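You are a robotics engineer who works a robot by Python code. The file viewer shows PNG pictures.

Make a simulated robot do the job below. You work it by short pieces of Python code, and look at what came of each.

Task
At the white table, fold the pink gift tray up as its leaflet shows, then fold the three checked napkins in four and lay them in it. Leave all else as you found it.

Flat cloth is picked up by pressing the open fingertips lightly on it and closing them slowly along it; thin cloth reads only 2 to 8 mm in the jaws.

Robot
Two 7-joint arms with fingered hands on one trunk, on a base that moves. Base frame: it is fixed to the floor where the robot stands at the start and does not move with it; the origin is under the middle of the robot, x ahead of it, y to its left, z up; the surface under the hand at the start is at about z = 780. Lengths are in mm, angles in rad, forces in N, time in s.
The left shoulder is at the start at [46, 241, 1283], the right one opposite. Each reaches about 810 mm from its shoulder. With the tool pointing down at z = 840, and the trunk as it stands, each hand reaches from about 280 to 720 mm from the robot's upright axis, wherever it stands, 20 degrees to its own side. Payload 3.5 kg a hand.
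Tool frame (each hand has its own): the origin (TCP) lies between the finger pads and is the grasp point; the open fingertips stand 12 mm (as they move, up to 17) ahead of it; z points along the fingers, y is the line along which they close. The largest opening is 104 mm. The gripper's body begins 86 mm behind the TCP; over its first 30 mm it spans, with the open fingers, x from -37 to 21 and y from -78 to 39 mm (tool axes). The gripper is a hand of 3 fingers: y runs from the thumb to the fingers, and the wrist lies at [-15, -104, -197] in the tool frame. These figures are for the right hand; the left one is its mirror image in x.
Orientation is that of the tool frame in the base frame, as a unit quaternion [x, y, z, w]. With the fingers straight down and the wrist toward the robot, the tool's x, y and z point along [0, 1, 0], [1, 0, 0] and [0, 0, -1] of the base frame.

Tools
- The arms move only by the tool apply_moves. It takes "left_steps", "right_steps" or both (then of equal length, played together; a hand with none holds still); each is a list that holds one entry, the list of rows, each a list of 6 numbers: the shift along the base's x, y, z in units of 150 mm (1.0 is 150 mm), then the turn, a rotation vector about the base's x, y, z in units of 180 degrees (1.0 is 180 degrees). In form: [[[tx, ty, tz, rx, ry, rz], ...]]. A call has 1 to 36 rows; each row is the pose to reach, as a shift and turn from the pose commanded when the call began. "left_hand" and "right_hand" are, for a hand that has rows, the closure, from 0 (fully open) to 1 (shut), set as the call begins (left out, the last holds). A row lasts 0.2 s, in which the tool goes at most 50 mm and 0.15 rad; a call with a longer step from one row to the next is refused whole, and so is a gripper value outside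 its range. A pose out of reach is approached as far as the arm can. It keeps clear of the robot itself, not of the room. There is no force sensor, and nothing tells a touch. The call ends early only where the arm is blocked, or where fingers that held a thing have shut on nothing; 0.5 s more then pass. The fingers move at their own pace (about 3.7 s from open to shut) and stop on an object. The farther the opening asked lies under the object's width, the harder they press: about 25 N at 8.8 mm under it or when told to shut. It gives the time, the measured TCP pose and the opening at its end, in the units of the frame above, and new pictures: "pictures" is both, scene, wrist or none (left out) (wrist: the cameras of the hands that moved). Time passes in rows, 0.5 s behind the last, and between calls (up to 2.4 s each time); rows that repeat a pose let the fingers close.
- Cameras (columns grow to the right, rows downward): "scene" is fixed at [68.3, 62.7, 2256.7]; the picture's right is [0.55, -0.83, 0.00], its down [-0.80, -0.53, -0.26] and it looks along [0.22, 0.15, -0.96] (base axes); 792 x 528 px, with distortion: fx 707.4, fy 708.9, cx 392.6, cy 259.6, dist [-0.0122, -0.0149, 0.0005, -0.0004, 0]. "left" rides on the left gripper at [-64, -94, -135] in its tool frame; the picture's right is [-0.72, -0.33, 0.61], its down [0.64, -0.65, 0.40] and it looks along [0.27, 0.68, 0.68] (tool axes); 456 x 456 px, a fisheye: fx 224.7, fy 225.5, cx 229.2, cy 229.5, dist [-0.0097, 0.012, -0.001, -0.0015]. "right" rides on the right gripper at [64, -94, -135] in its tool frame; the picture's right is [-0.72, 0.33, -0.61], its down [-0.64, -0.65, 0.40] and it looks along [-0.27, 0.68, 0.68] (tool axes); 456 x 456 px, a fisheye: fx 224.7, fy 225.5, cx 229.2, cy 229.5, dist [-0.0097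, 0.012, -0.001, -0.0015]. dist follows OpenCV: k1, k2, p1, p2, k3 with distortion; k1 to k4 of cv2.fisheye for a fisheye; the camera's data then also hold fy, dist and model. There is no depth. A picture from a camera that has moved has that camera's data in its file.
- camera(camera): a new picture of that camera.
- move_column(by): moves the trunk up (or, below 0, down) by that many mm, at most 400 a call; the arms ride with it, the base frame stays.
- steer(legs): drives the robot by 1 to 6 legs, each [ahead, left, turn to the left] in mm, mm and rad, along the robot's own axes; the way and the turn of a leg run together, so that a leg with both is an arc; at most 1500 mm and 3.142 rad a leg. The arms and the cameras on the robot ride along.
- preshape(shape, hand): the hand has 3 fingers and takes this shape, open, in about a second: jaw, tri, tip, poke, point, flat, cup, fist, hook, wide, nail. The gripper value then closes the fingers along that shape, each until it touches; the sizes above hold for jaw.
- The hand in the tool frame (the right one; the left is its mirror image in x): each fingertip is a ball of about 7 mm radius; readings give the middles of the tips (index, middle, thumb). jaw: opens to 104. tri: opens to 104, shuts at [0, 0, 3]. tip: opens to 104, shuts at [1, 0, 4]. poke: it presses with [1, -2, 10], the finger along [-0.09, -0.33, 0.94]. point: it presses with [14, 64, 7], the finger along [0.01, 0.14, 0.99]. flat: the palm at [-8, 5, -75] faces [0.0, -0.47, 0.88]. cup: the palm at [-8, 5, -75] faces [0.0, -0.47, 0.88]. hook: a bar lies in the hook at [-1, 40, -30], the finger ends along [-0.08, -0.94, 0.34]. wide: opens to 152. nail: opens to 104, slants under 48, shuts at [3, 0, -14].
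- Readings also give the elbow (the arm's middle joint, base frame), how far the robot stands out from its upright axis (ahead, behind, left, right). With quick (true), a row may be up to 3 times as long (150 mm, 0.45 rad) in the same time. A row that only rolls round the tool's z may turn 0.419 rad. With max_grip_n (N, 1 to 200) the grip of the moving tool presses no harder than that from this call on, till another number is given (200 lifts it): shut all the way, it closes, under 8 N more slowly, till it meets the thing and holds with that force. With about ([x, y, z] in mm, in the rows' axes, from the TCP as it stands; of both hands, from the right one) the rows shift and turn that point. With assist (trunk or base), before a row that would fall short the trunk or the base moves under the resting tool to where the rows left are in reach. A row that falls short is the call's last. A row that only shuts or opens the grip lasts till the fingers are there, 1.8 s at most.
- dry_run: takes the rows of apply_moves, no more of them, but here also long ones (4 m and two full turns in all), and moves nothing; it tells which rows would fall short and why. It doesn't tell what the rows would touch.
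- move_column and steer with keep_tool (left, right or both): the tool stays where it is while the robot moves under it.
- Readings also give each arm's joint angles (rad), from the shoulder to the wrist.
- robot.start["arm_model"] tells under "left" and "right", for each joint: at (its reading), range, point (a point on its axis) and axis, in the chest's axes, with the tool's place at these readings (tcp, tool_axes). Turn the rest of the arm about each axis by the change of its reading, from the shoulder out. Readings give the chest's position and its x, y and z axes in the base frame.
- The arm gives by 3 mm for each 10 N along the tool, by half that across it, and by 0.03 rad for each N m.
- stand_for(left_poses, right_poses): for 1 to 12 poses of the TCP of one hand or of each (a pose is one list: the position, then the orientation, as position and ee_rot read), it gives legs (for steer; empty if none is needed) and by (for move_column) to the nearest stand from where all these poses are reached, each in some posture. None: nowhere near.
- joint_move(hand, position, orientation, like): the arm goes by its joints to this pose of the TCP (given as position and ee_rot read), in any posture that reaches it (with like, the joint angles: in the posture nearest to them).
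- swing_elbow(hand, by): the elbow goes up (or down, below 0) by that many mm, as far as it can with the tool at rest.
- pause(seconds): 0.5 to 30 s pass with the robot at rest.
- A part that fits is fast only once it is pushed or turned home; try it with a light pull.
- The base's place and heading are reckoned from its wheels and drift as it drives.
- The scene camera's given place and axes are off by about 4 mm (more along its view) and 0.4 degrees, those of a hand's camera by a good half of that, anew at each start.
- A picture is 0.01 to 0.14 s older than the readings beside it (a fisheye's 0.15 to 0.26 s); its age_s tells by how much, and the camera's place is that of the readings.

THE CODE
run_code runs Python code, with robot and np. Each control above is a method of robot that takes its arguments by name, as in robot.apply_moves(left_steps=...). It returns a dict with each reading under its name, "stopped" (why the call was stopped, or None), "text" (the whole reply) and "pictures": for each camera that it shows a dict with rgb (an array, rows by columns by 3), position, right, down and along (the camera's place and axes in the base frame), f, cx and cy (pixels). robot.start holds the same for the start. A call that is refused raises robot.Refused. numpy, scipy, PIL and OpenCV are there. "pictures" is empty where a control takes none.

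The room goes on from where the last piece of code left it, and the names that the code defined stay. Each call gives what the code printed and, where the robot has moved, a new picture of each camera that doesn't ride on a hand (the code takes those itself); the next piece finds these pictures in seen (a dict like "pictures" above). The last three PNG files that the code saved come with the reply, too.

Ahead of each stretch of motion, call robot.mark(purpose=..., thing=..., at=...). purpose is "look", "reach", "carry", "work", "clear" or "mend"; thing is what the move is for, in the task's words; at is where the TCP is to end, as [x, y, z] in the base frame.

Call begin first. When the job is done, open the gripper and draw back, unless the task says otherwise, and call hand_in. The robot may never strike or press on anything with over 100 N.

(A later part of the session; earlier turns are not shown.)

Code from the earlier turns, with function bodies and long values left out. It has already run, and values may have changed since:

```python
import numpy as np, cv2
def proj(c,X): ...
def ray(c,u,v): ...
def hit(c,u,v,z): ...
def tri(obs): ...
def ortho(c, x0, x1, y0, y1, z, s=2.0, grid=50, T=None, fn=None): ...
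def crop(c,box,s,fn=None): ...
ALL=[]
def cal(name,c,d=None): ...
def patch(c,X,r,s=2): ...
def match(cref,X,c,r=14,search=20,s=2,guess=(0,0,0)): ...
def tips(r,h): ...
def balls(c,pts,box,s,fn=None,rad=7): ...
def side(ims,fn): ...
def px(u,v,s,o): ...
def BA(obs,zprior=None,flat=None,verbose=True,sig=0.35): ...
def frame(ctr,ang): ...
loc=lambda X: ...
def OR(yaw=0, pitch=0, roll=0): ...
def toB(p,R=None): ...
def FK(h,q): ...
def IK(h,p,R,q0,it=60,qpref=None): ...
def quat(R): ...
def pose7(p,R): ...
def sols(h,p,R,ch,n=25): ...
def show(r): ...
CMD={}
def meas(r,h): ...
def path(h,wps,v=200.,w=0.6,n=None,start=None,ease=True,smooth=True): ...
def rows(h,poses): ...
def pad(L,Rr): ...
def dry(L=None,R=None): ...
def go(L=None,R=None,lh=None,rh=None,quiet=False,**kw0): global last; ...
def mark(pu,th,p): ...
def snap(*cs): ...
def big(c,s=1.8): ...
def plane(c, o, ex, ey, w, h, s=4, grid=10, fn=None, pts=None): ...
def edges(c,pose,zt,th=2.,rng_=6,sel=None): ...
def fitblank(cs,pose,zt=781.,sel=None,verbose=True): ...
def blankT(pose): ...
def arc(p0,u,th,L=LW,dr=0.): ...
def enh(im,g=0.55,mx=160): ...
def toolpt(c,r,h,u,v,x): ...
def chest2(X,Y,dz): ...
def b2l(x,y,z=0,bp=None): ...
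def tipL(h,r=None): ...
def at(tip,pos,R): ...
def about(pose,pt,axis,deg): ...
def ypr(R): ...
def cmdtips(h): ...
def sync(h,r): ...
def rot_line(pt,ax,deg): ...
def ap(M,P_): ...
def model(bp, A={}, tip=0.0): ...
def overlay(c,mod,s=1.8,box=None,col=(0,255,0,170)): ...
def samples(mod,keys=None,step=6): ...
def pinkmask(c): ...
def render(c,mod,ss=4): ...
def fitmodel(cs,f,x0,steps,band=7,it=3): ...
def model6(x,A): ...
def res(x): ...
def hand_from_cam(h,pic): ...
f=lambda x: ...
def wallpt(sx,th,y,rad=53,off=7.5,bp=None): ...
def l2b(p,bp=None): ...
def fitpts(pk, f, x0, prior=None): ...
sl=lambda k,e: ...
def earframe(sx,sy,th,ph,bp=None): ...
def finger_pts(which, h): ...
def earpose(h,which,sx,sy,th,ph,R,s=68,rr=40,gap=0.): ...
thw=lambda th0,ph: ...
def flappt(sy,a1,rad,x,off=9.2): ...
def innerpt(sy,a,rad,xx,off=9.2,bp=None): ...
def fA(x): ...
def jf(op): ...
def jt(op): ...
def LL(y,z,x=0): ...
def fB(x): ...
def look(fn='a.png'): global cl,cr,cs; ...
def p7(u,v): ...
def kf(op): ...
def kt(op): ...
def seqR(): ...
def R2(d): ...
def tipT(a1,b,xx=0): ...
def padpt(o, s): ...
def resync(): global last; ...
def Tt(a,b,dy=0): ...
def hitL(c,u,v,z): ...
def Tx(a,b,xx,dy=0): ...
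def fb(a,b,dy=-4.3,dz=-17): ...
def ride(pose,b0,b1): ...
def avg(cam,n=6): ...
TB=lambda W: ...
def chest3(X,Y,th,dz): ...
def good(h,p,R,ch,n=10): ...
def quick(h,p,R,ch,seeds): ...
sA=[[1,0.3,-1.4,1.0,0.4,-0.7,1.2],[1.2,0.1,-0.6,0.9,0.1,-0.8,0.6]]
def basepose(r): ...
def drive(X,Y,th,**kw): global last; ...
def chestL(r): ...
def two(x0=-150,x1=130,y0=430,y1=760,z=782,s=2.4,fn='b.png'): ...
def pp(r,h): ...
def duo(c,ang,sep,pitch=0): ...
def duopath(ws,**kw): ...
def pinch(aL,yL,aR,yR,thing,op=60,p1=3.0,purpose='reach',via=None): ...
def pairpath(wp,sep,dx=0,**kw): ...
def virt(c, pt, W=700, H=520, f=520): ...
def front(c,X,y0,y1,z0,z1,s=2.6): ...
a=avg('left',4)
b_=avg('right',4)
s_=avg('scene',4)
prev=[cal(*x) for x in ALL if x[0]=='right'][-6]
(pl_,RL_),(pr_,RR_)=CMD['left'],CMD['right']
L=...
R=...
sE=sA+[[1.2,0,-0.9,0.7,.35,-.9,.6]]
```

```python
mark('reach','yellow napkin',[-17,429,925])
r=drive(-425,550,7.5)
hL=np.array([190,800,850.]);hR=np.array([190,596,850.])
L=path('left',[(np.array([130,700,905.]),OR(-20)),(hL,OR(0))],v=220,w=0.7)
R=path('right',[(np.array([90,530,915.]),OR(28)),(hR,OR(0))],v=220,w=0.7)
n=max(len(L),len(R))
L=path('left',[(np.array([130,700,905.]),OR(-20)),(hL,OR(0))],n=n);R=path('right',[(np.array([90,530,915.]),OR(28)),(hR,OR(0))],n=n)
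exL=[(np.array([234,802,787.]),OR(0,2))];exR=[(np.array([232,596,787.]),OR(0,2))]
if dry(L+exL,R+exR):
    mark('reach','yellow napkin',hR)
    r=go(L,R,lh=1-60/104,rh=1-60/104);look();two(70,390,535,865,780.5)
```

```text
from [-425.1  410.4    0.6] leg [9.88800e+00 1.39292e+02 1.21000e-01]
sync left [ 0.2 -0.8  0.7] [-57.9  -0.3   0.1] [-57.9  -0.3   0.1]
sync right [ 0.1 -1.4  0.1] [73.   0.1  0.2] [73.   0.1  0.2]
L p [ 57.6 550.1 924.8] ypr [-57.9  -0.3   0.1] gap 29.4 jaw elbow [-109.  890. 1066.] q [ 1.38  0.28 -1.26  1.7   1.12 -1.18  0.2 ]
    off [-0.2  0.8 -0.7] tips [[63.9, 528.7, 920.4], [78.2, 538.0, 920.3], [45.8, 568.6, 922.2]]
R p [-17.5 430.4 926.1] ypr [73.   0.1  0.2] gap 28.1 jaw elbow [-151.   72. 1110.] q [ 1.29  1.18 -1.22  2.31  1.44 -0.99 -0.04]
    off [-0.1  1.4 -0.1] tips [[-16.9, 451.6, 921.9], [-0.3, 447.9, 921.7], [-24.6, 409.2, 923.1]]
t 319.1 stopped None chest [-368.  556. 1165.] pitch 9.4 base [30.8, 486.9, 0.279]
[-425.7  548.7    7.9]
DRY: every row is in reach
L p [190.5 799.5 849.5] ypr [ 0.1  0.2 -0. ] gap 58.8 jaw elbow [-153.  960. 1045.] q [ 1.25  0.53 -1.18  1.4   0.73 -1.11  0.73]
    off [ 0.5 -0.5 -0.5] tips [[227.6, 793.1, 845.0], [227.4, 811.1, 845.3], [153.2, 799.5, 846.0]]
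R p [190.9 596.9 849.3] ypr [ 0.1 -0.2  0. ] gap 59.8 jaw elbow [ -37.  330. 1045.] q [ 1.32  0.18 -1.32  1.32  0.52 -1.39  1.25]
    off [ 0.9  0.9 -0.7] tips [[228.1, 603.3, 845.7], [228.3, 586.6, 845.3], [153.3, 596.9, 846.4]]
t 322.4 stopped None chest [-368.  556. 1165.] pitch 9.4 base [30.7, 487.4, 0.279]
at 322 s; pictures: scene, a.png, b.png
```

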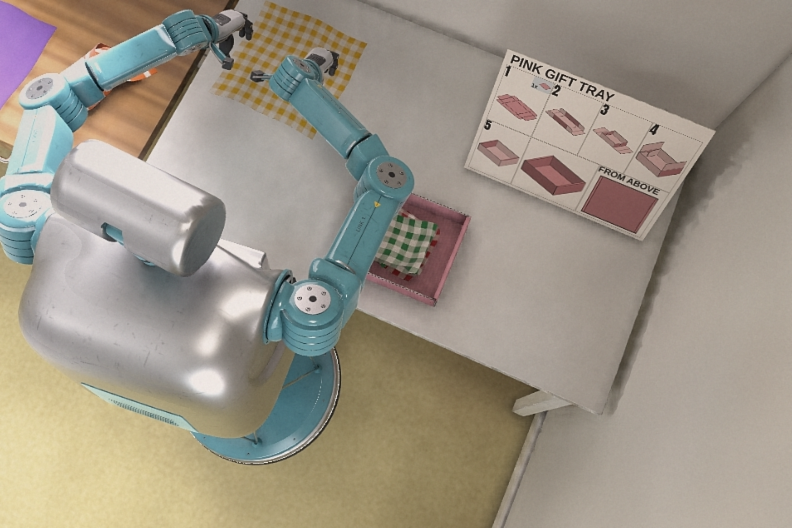

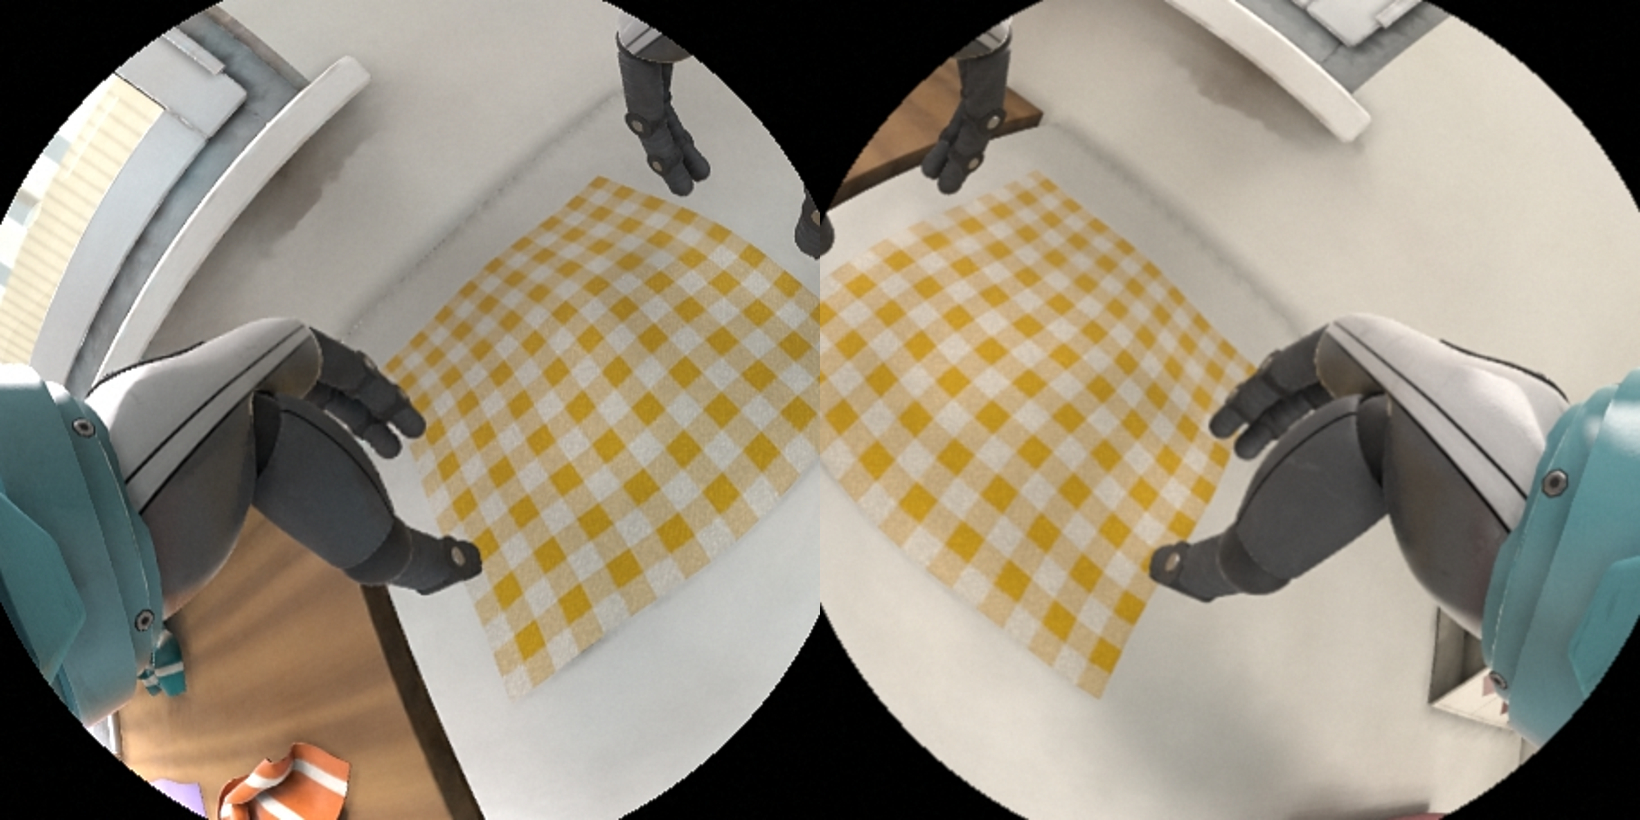

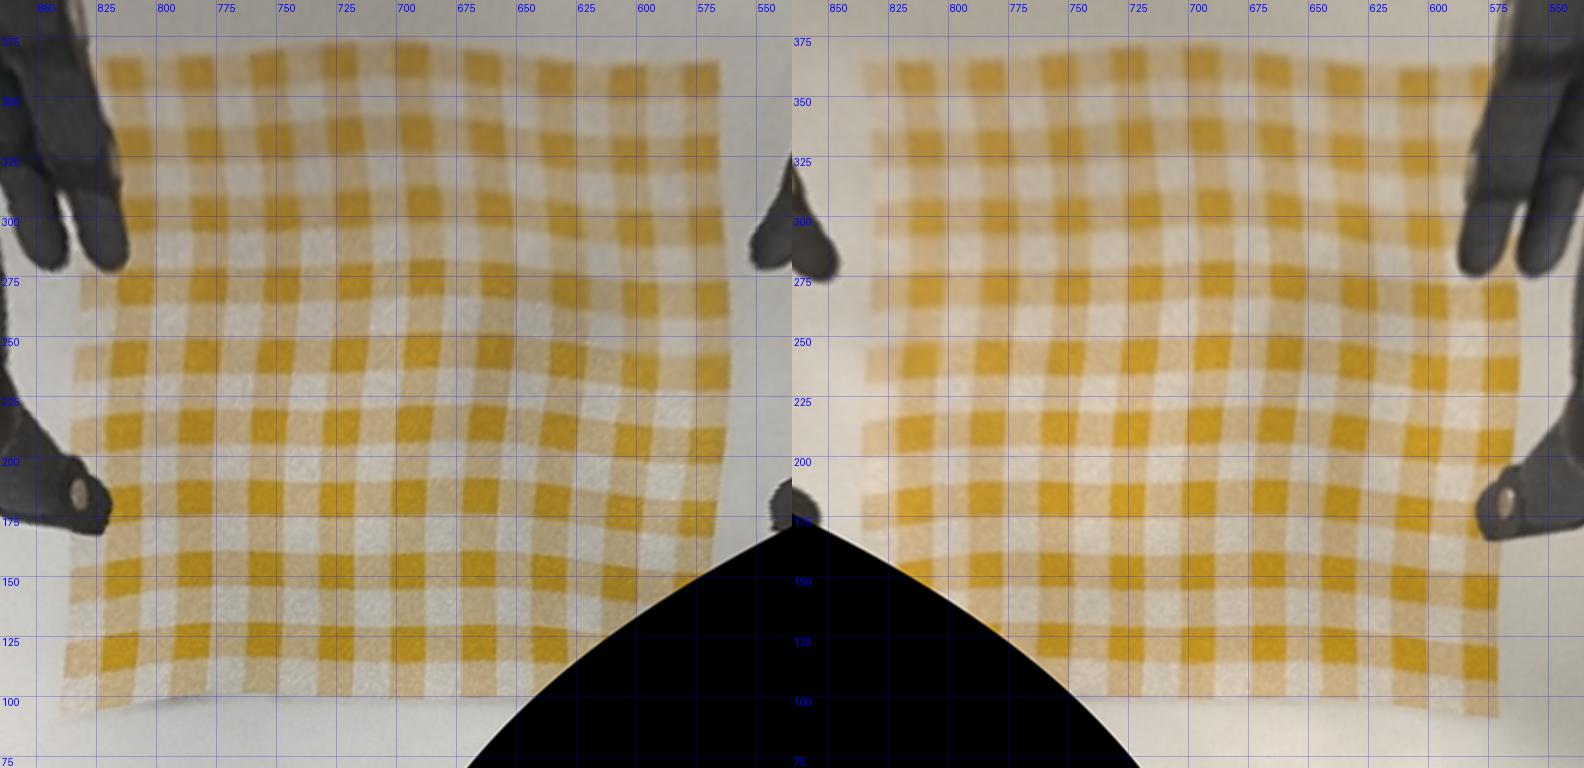

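```python
aL=np.array([233,802,787.5]);aR=np.array([229,595.5,787.3])
r=pinch(aL,0,aR,0,'yellow napkin',op=46,p1=3.2,via=np.array([-8,0,35.]));look();two(70,390,535,865,780.5)
```

```text
DRY: every row is in reach
L p [233.8 801.5 792.5] ypr [-0.   1.1  0. ] gap 44.7 jaw elbow [-133.  910. 1029.] q [ 1.23  0.35 -1.18  0.99  0.73 -0.88  0.58]
    off [ 0.8 -0.5  5. ] tips [[263.8, 795.5, 789.0], [263.6, 813.2, 788.3], [202.7, 801.8, 789.0]]
R p [229.5 596.8 791.3] ypr [0.1 0.8 0.1] gap 46.1 jaw elbow [ -47.  363. 1030.] q [ 1.26  0.07 -1.33  0.96  0.47 -1.14  1.17]
    off [0.5 1.3 4. ] tips [[259.7, 603.8, 787.0], [259.1, 585.7, 788.0], [199.2, 595.9, 788.9]]
t 324.5 stopped None chest [-370.  556. 1165.] pitch 9.3 base [30.7, 487.4, 0.279]
[[-6.0, 29.9, 4.1], [11.7, 29.7, 4.7], [0.3, -31.2, 2.9]] [[6.9, 30.1, 4.7], [-11.2, 29.5, 3.7], [-0.8, -30.4, 2.0]]
L p [233.5 800.1 793. ] ypr [-0.3  3.3  0. ] gap 0.0 jaw elbow [-138.  916. 1025.] q [ 1.21  0.38 -1.18  1.04  0.68 -0.86  0.62]
    off [ 0.5 -1.9  5.5] tips [[231.6, 794.5, 790.9], [233.6, 809.6, 789.1], [223.5, 802.3, 789.7]]
R p [229.  598.8 791.2] ypr [ 0.4  3.2 -0.1] gap 0.0 jaw elbow [ -48.  361. 1027.] q [ 1.25  0.08 -1.35  1.    0.42 -1.14  1.21]
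    off [0.  3.3 3.9] tips [[229.7, 605.3, 788.5], [228.4, 588.0, 786.7], [228.4, 596.9, 788.2]]
t 329.6 stopped None chest [-370.  556. 1165.] pitch 9.3 base [30.7, 487.4, 0.279]
[[-5.6, -2.0, 2.0], [9.5, -0.2, 3.9], [2.2, -10.2, 2.7]] [[6.5, 0.6, 2.7], [-10.8, -0.9, 4.5], [-1.9, -0.8, 3.0]]
at 330 s; pictures: scene, a.png, b.png
```

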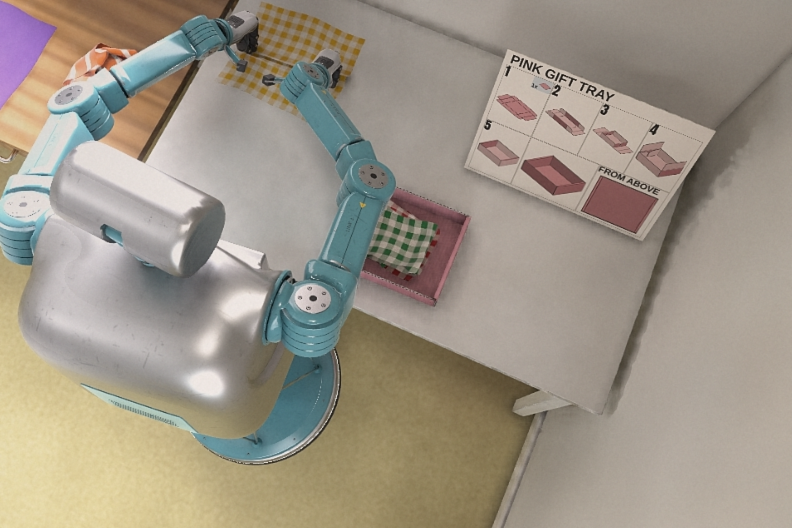

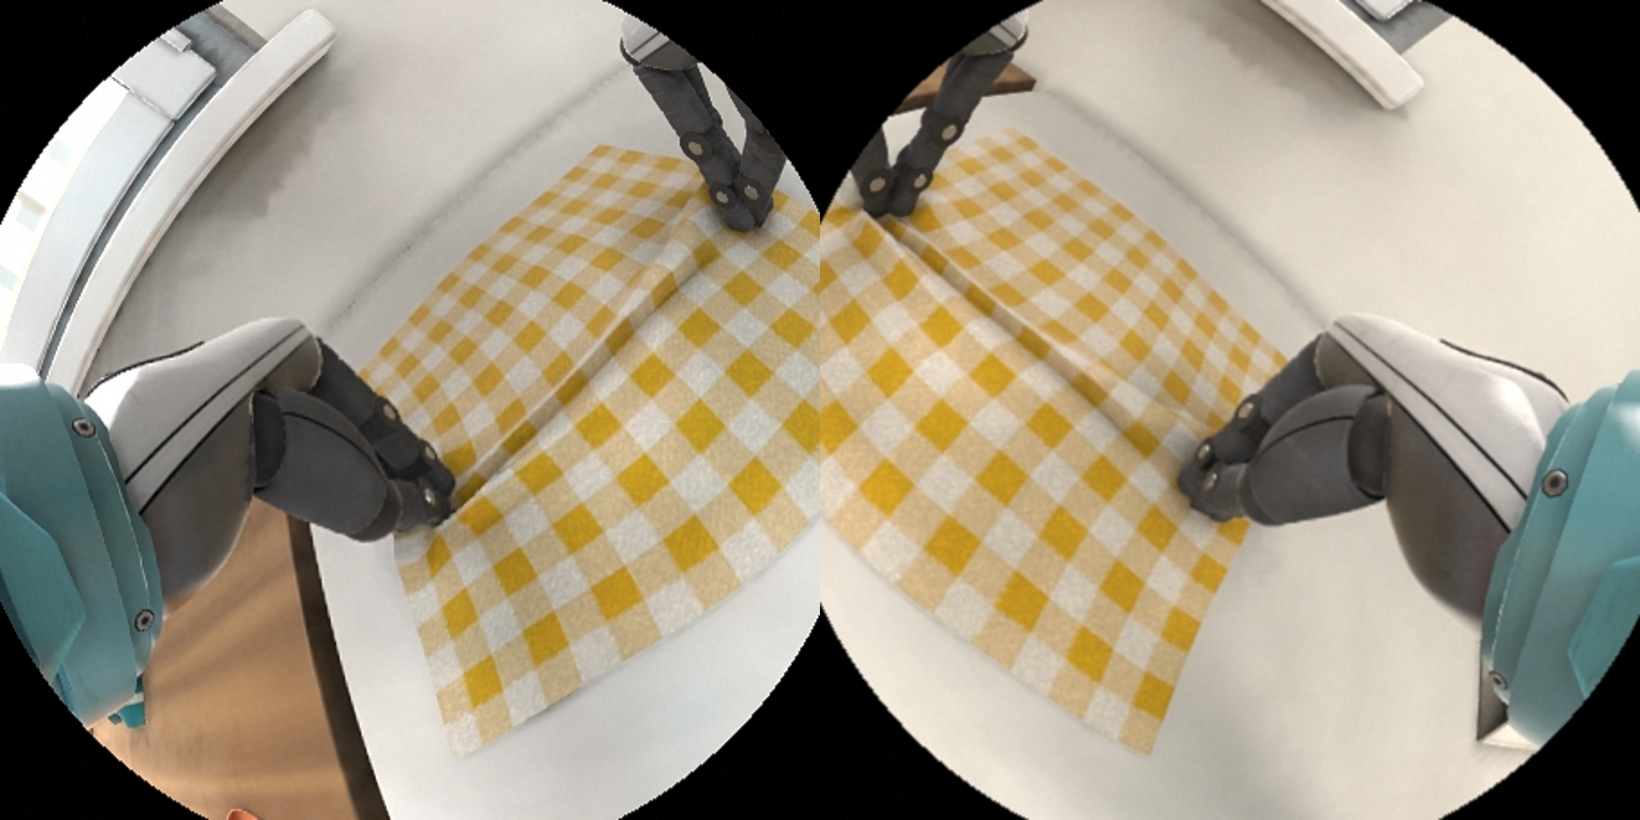

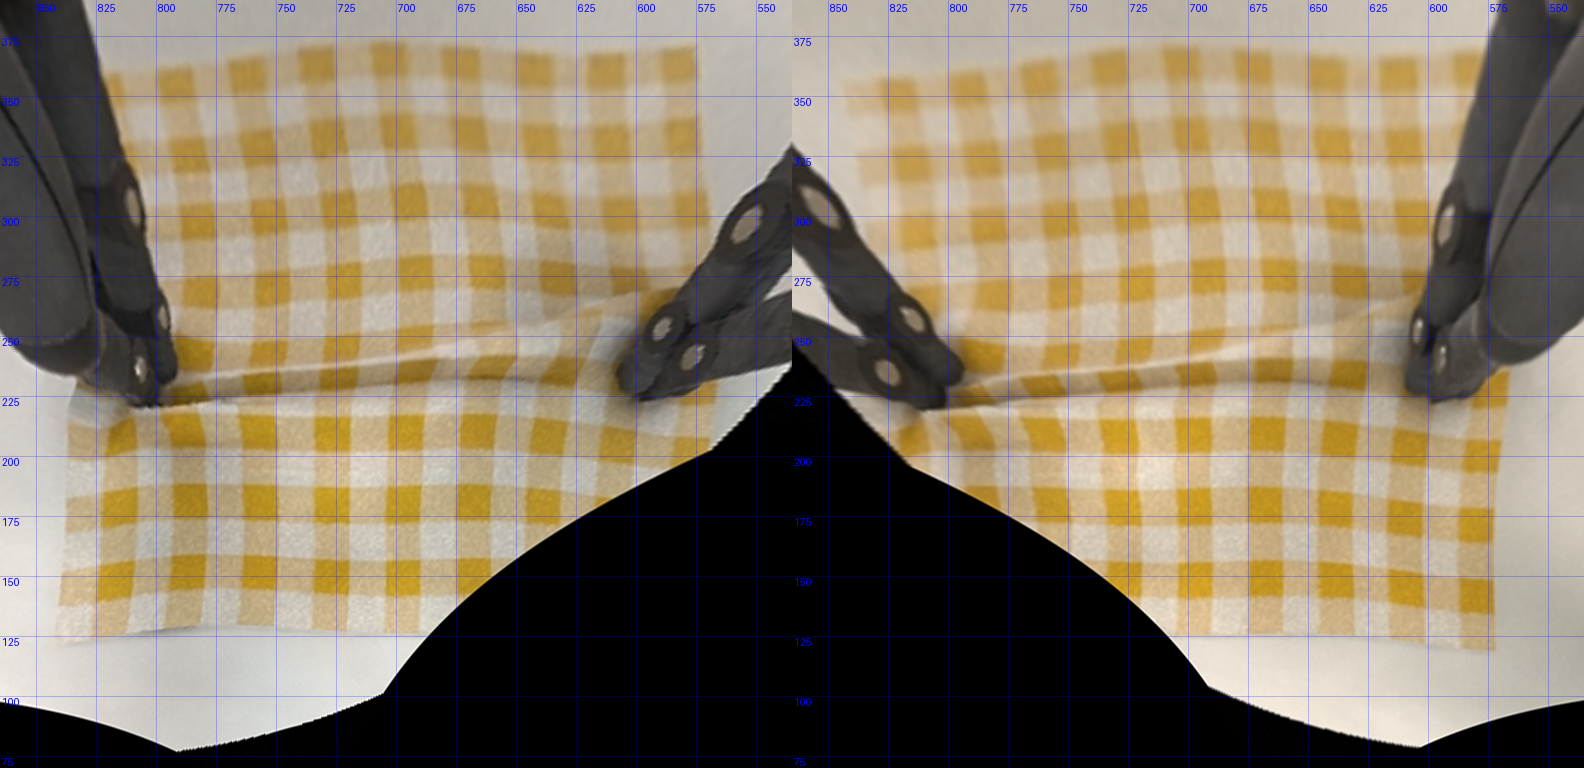

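```python
L=path('left',[(aL+[0,0,32],OR(0,1))],v=70);R=path('right',[(aR+[0,0,32],OR(0,1))],n=len(L))
mark('mend','yellow napkin',R[-1][0])
r=go(L,R);print(r['left_fingertips'],r['right_fingertips']);look();two(70,390,535,865,780.5)
```

```text
L p [233.7 802.  819.5] ypr [-0.2  1.1  0.1] gap 0.0 jaw elbow [-133.  922. 1038.] q [ 1.25  0.39 -1.17  1.08  0.74 -0.95  0.59]
    off [ 0.7 -0.   0. ] tips [[230.4, 795.7, 817.1], [233.6, 812.4, 814.6], [224.7, 805.3, 816.2]]
R p [229.6 596.6 819.3] ypr [0.2 0.9 0. ] gap 0.0 jaw elbow [ -40.  354. 1043.] q [ 1.31  0.1  -1.34  1.05  0.51 -1.21  1.17]
    off [0.6 1.1 0. ] tips [[233.0, 602.7, 814.5], [232.1, 585.6, 815.7], [224.1, 596.1, 816.4]]
t 330.9 stopped None chest [-368.  556. 1165.] pitch 9.4 base [30.7, 487.4, 0.281]
[[-6.3, -3.3, 2.3], [10.4, -0.2, 4.9], [3.3, -9.1, 3.1]] [[6.1, 3.3, 4.9], [-11.0, 2.4, 3.6], [-0.5, -5.6, 2.8]]
at 331 s; pictures: scene, a.png, b.png
```

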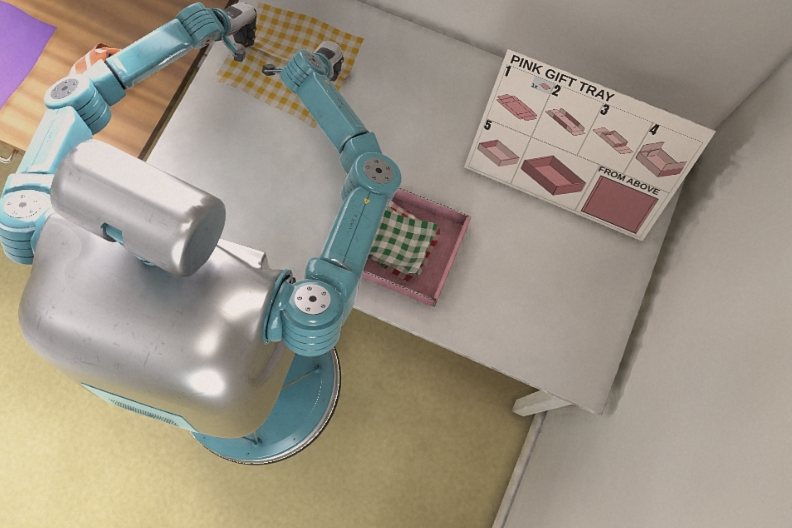

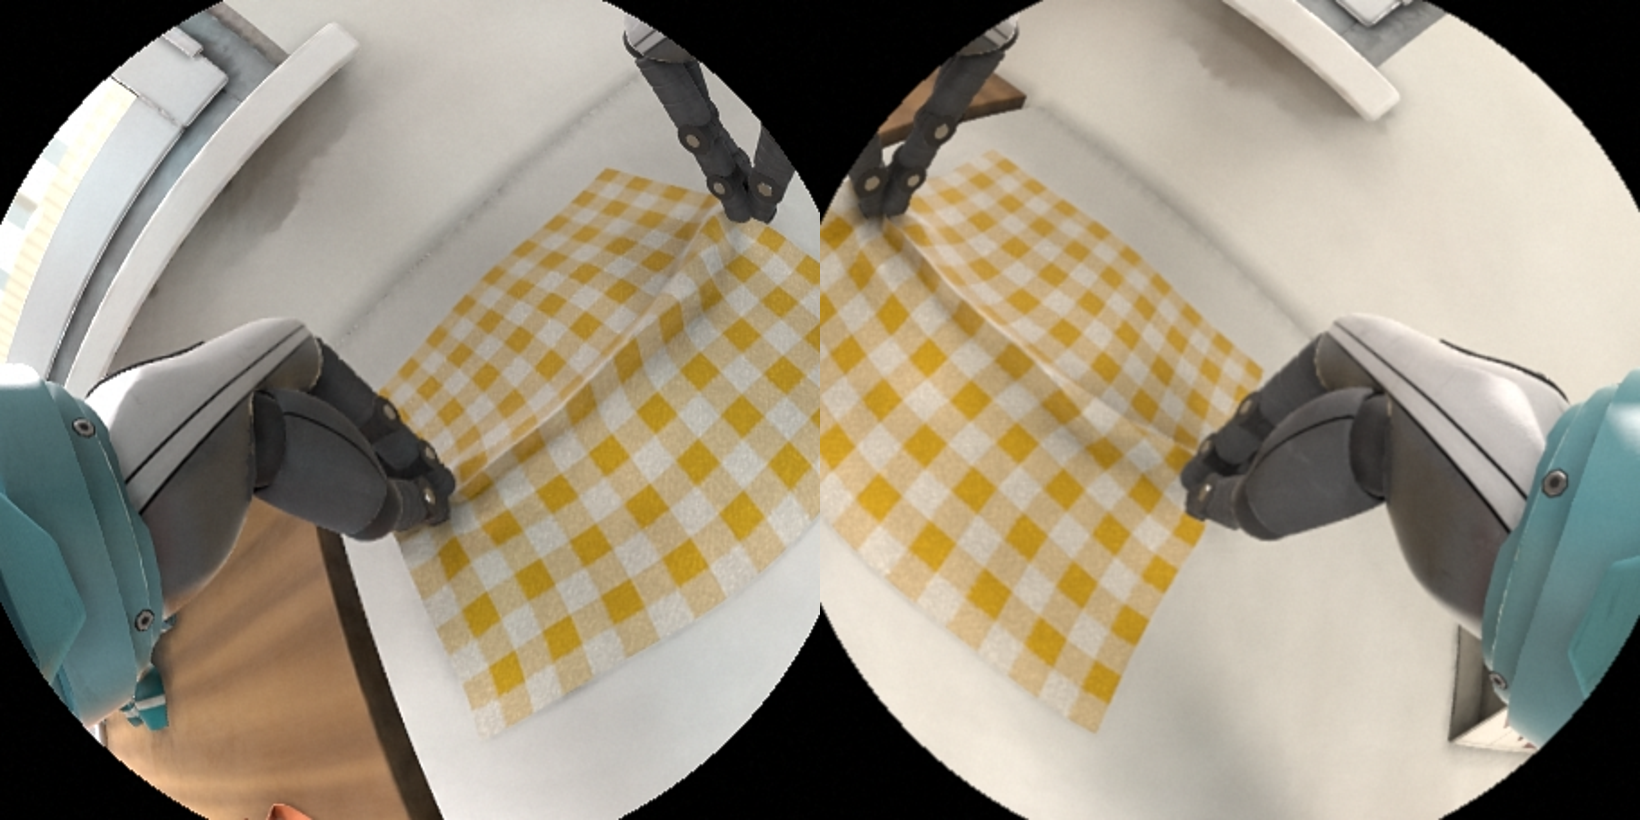

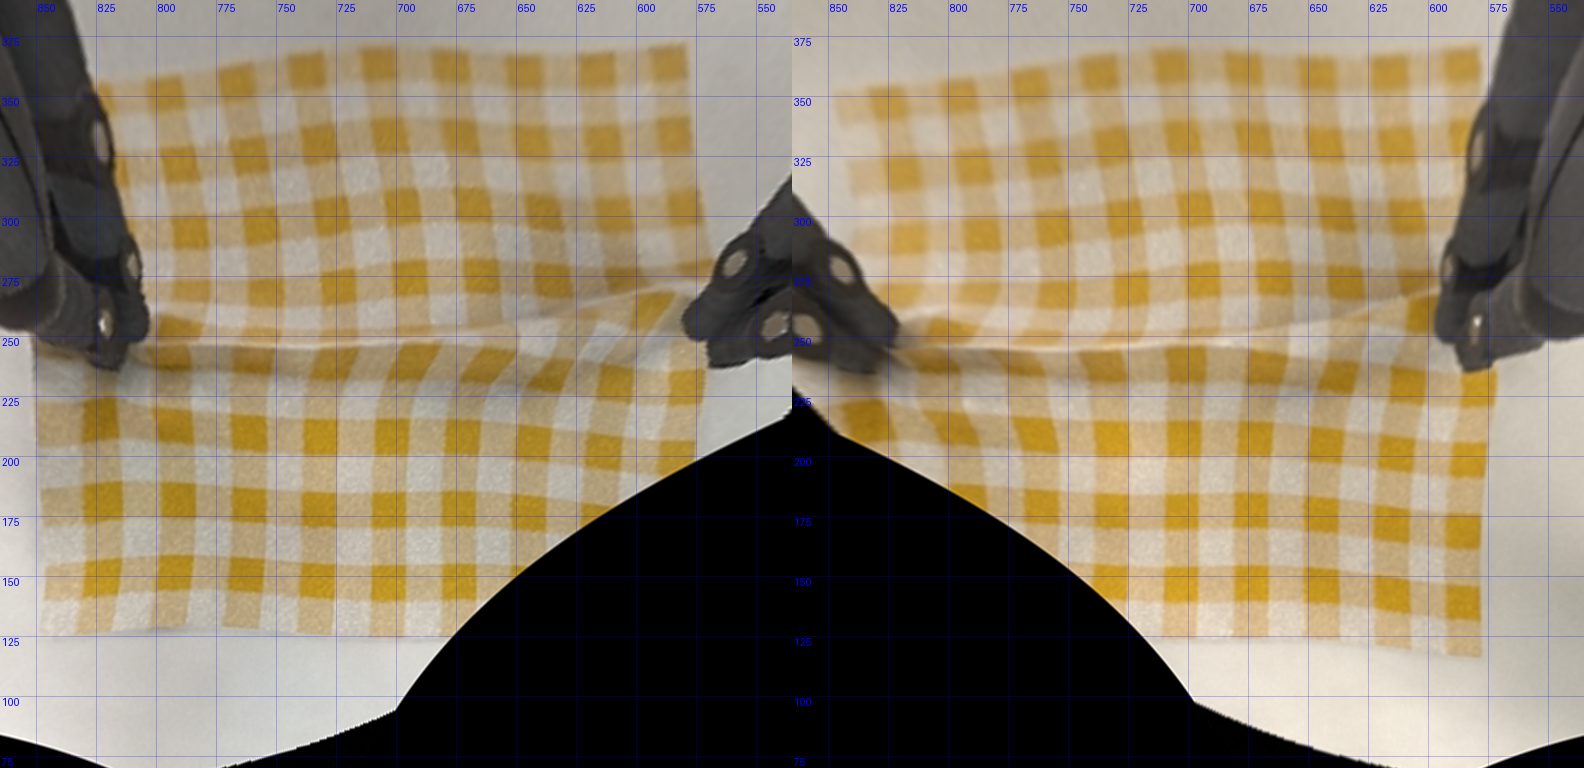

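```python
L=path('left',[(np.array([240,808,815.]),OR(0,1))],n=3);R=path('right',[(np.array([243,605,815.]),OR(0,1))],n=3)
dry(L+[(np.array([244,808,787.]),OR(0,2))],R+[(np.array([245,605,787.]),OR(0,2))])
r=go(L,R,lh=1-60/104,rh=1-60/104);look();two(70,390,545,875,780.5)
```

```text
DRY: every row is in reach
L p [240.7 807.7 814.9] ypr [-0.2  1.1  0.1] gap 59.6 jaw elbow [-130.  915. 1039.] q [ 1.26  0.37 -1.16  1.01  0.75 -0.92  0.55]
    off [ 0.7 -0.3 -0.1] tips [[277.5, 801.3, 811.5], [277.9, 817.8, 811.2], [202.5, 807.5, 811.1]]
R p [243.9 606.  815.5] ypr [0.2 0.9 0. ] gap 58.7 jaw elbow [ -42.  377. 1048.] q [ 1.32  0.03 -1.33  0.89  0.52 -1.14  1.12]
    off [0.9 1.  0.5] tips [[280.3, 611.8, 812.1], [281.2, 594.8, 812.5], [206.4, 605.9, 812.4]]
t 332.2 stopped None chest [-368.  556. 1165.] pitch 9.4 base [30.7, 487.4, 0.279]
at 332 s; pictures: scene, a.png, b.png
```

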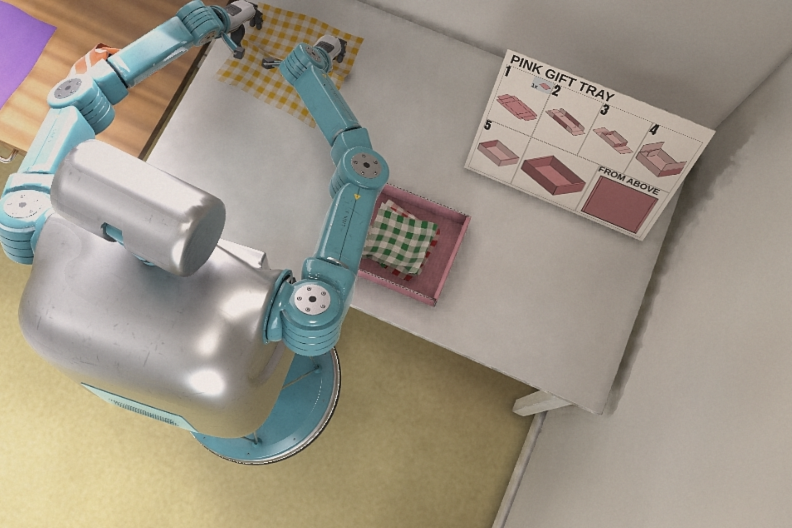

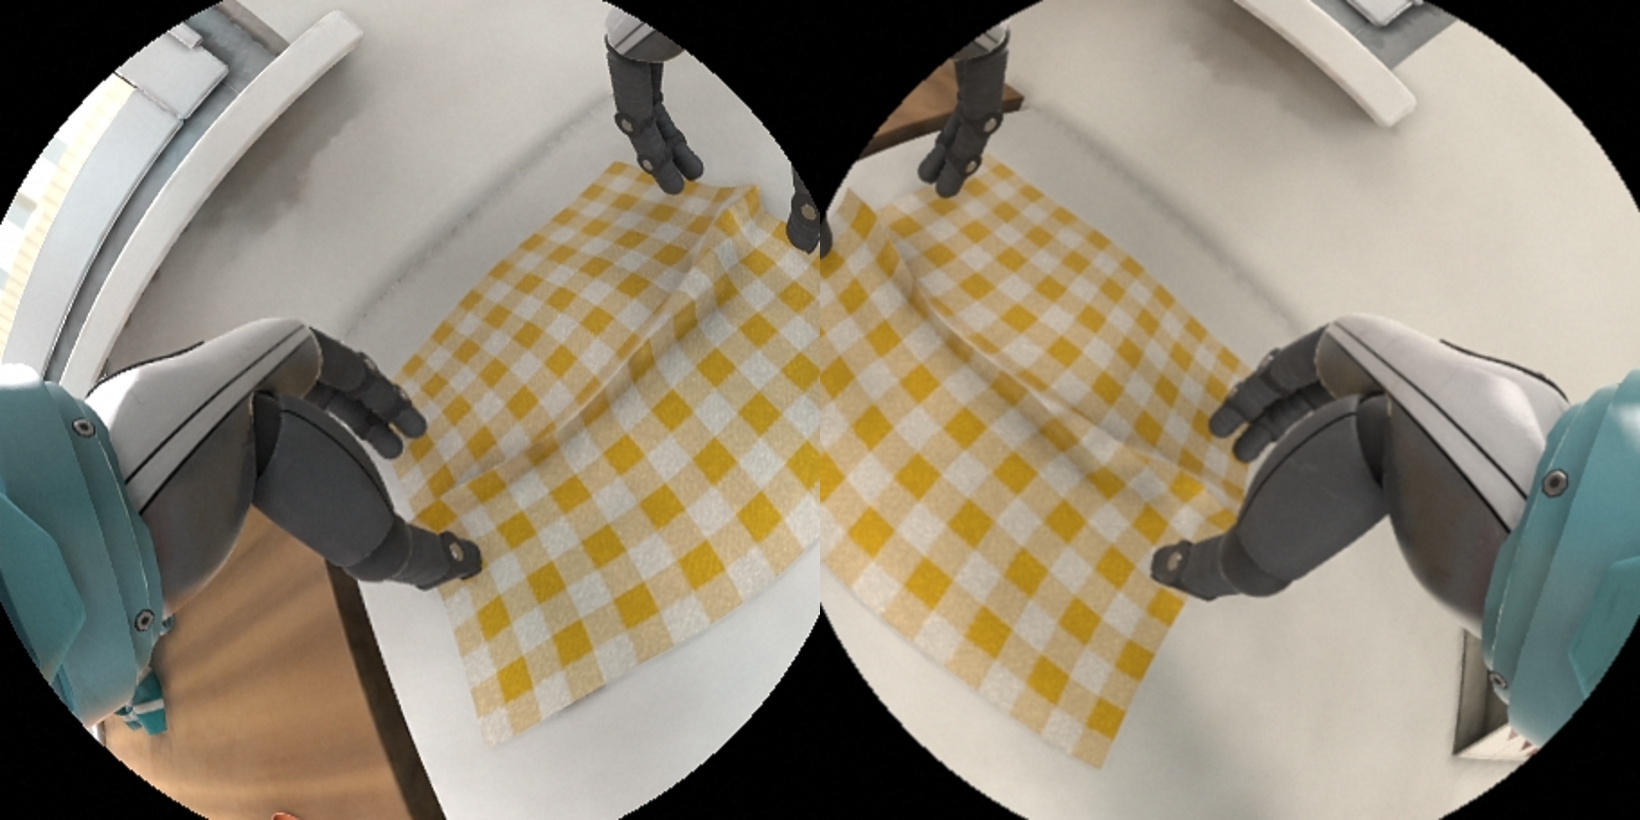

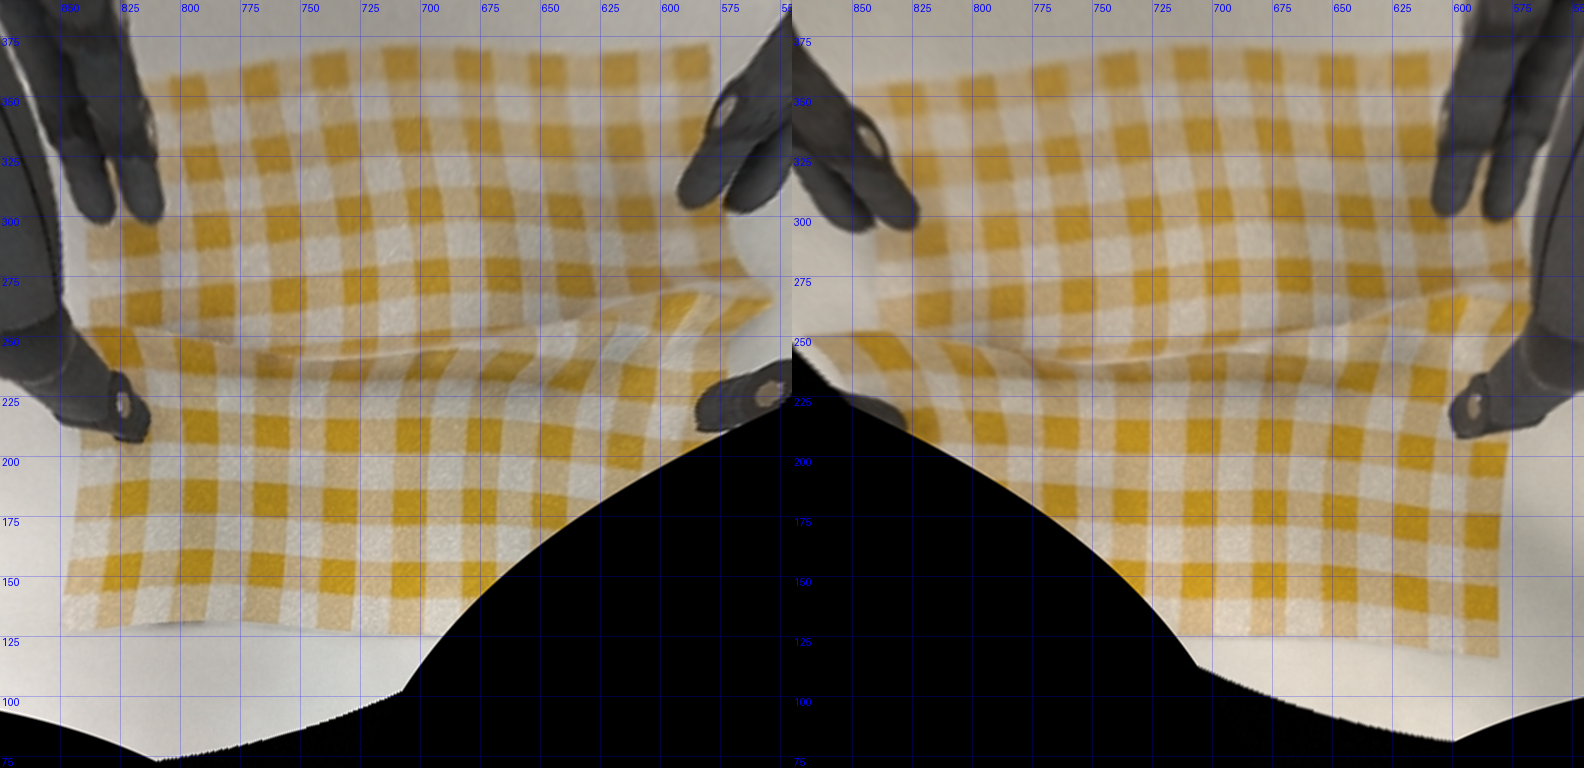

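```python
aL=np.array([243.5,808,787.5]);aR=np.array([244,606,787.0])
L=[(aL+[0,0,z],OR(0,1)) for z in (20,10,4,0)];R=[(aR+[0,0,z],OR(0,1)) for z in (20,10,4,0)]
mark('mend','yellow napkin',aR)
r=go(L,R);print(r['left_fingertips'],r['right_fingertips'])
ps=np.r_[np.linspace(1,2.6,9),2.6,2.6]
r=go([(aL,OR(0,p)) for p in ps],[(aR,OR(0,p)) for p in ps],lh=1,rh=1);print(r['left_fingertips'],r['right_fingertips'])
look();two(70,390,545,875,780.5)
```

```text
L p [244.1 806.9 792.3] ypr [-0.2  1.1  0.1] gap 61.0 jaw elbow [-127.  901. 1032.] q [ 1.24  0.32 -1.16  0.9   0.76 -0.85  0.5 ]
    off [ 0.6 -1.1  4.8] tips [[280.9, 800.5, 788.9], [281.3, 817.0, 788.6], [205.3, 808.2, 788.2]]
R p [244.7 607.3 791.1] ypr [0.4 0.8 0.1] gap 59.1 jaw elbow [ -48.  390. 1040.] q [ 1.29 -0.02 -1.33  0.78  0.5  -1.06  1.11]
    off [0.7 1.3 4.1] tips [[281.1, 613.3, 787.6], [282.0, 596.2, 788.0], [206.8, 606.4, 787.8]]
t 333.5 stopped None chest [-370.  556. 1165.] pitch 9.3 base [30.7, 487.4, 0.279]
[[-6.3, 36.8, 4.1], [10.2, 37.1, 4.5], [1.1, -38.9, 3.3]] [[5.7, 36.4, 4.0], [-11.4, 37.2, 3.6], [-0.6, -37.9, 2.8]]
L p [243.5 807.5 793.7] ypr [ 0.1  2.5 -0.1] gap 0.0 jaw elbow [-130.  908. 1033.] q [ 1.24  0.34 -1.2   0.94  0.74 -0.83  0.56]
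    off [-0.  -0.5  6.2] tips [[245.2, 801.8, 789.6], [243.2, 816.4, 789.7], [232.5, 807.5, 787.6]]
R p [244.  607.5 791.2] ypr [0.2 2.5 0.4] gap 0.0 jaw elbow [ -48.  384. 1036.] q [ 1.28  0.   -1.34  0.83  0.47 -1.06  1.15]
    off [-0.   1.5  4.2] tips [[239.7, 612.6, 789.1], [239.1, 596.8, 788.6], [225.6, 607.5, 789.2]]
t 339.4 stopped None chest [-370.  556. 1165.] pitch 9.2 base [30.7, 487.4, 0.281]
[[-5.7, 1.6, 4.2], [8.9, -0.4, 4.0], [0.0, -11.2, 5.6]] [[5.1, -4.3, 1.9], [-10.7, -5.0, 2.3], [0.1, -18.4, 1.2]]
at 339 s; pictures: scene, a.png, b.png
```

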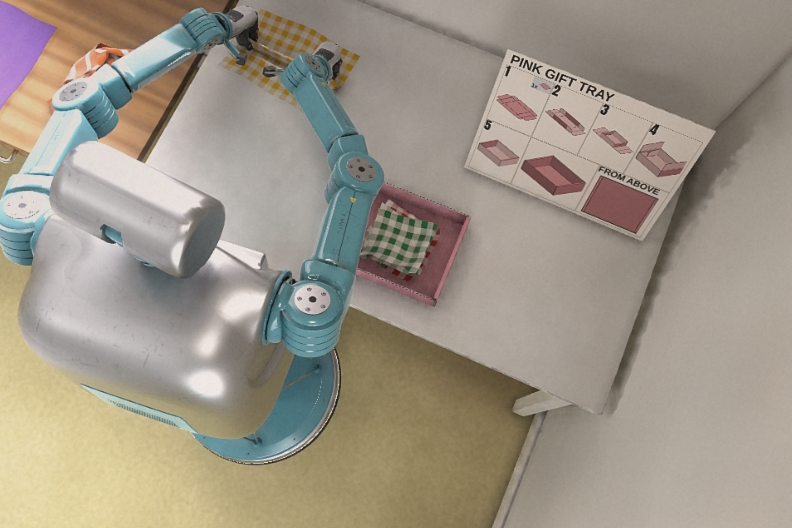

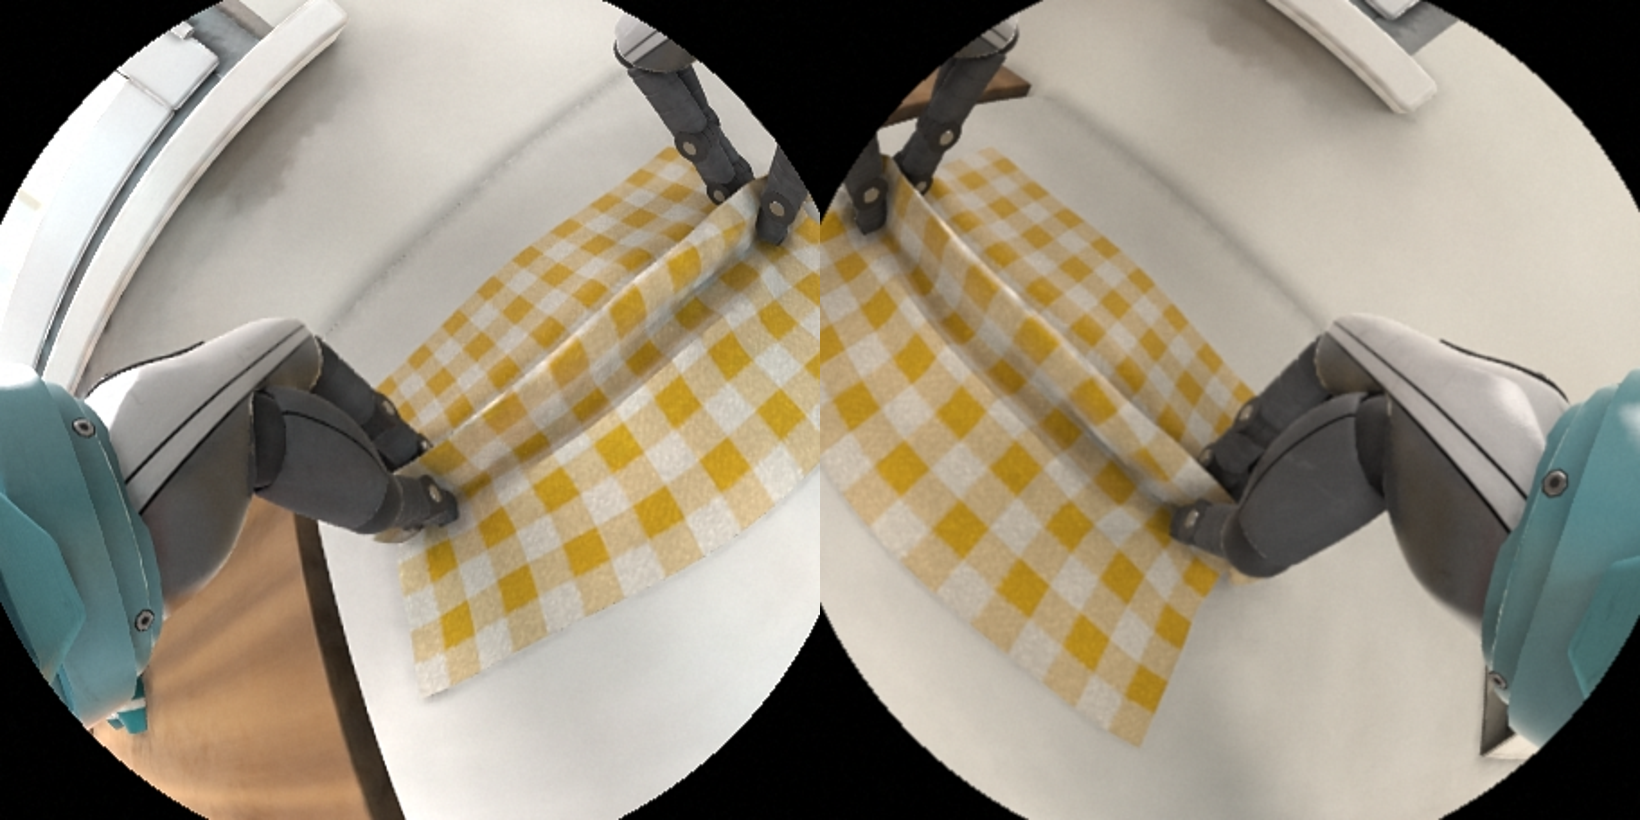

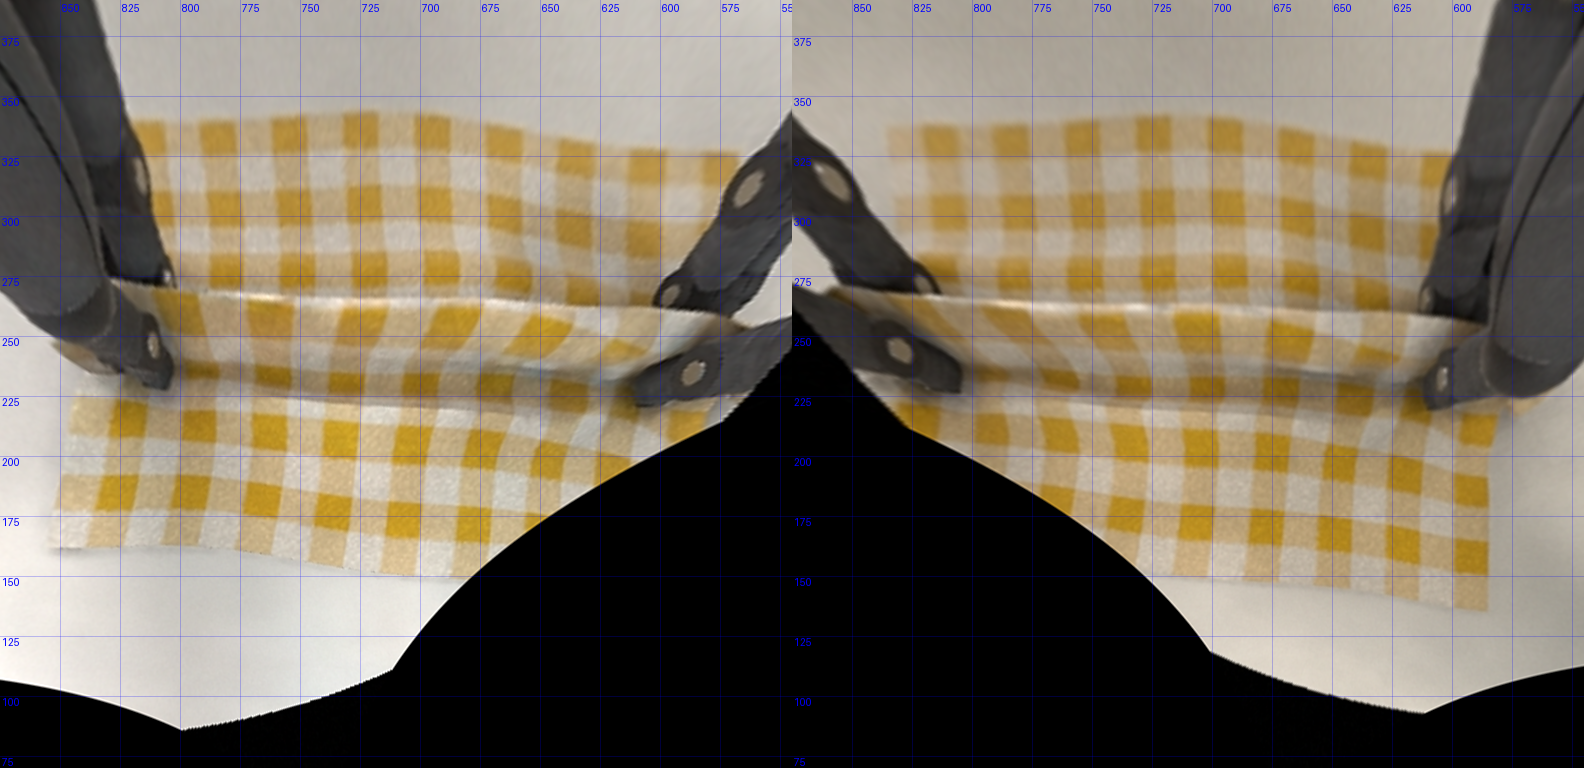

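```python
pl_=CMD['left'][0]
L=[(pl_+[0,0,8],OR(0,2)),(pl_+[2,0,12],OR(0,1.5)),(pl_+[6,0,12],OR(0,1)),(pl_+[8,0,12],OR(0,1))]
dry(L+[(pl_+[10,0,0],OR(0,1))]);mark('mend','yellow napkin',L[-1][0])
r=go(L,lh=1-40/104);print(r['left_fingertips']);look();two(70,390,545,875,780.5)
```

```text
DRY: every row is in reach
L p [250.9 807.5 799.9] ypr [ 0.1  1.5 -0.1] gap 37.8 jaw elbow [-123.  899. 1039.] q [ 1.27  0.31 -1.19  0.87  0.79 -0.84  0.5 ]
    off [-0.6 -0.5  0.4] tips [[277.6, 801.9, 796.3], [277.9, 818.7, 797.0], [222.4, 807.2, 796.0]]
R p [244.5 607.7 791.1] ypr [0.2 2.4 0.4] gap 0.0 jaw elbow [ -48.  384. 1036.] q [ 1.28  0.   -1.34  0.83  0.47 -1.06  1.15]
    off [0.5 1.7 4.1] tips [[240.3, 612.8, 789.1], [239.7, 597.0, 788.5], [226.2, 607.8, 789.1]]
t 340.7 stopped None chest [-369.  556. 1165.] pitch 9.3 base [30.7, 487.4, 0.279]
[[-5.6, 26.6, 4.3], [11.2, 26.9, 3.6], [-0.3, -28.6, 3.2]]
at 341 s; pictures: scene, a.png, b.png
```

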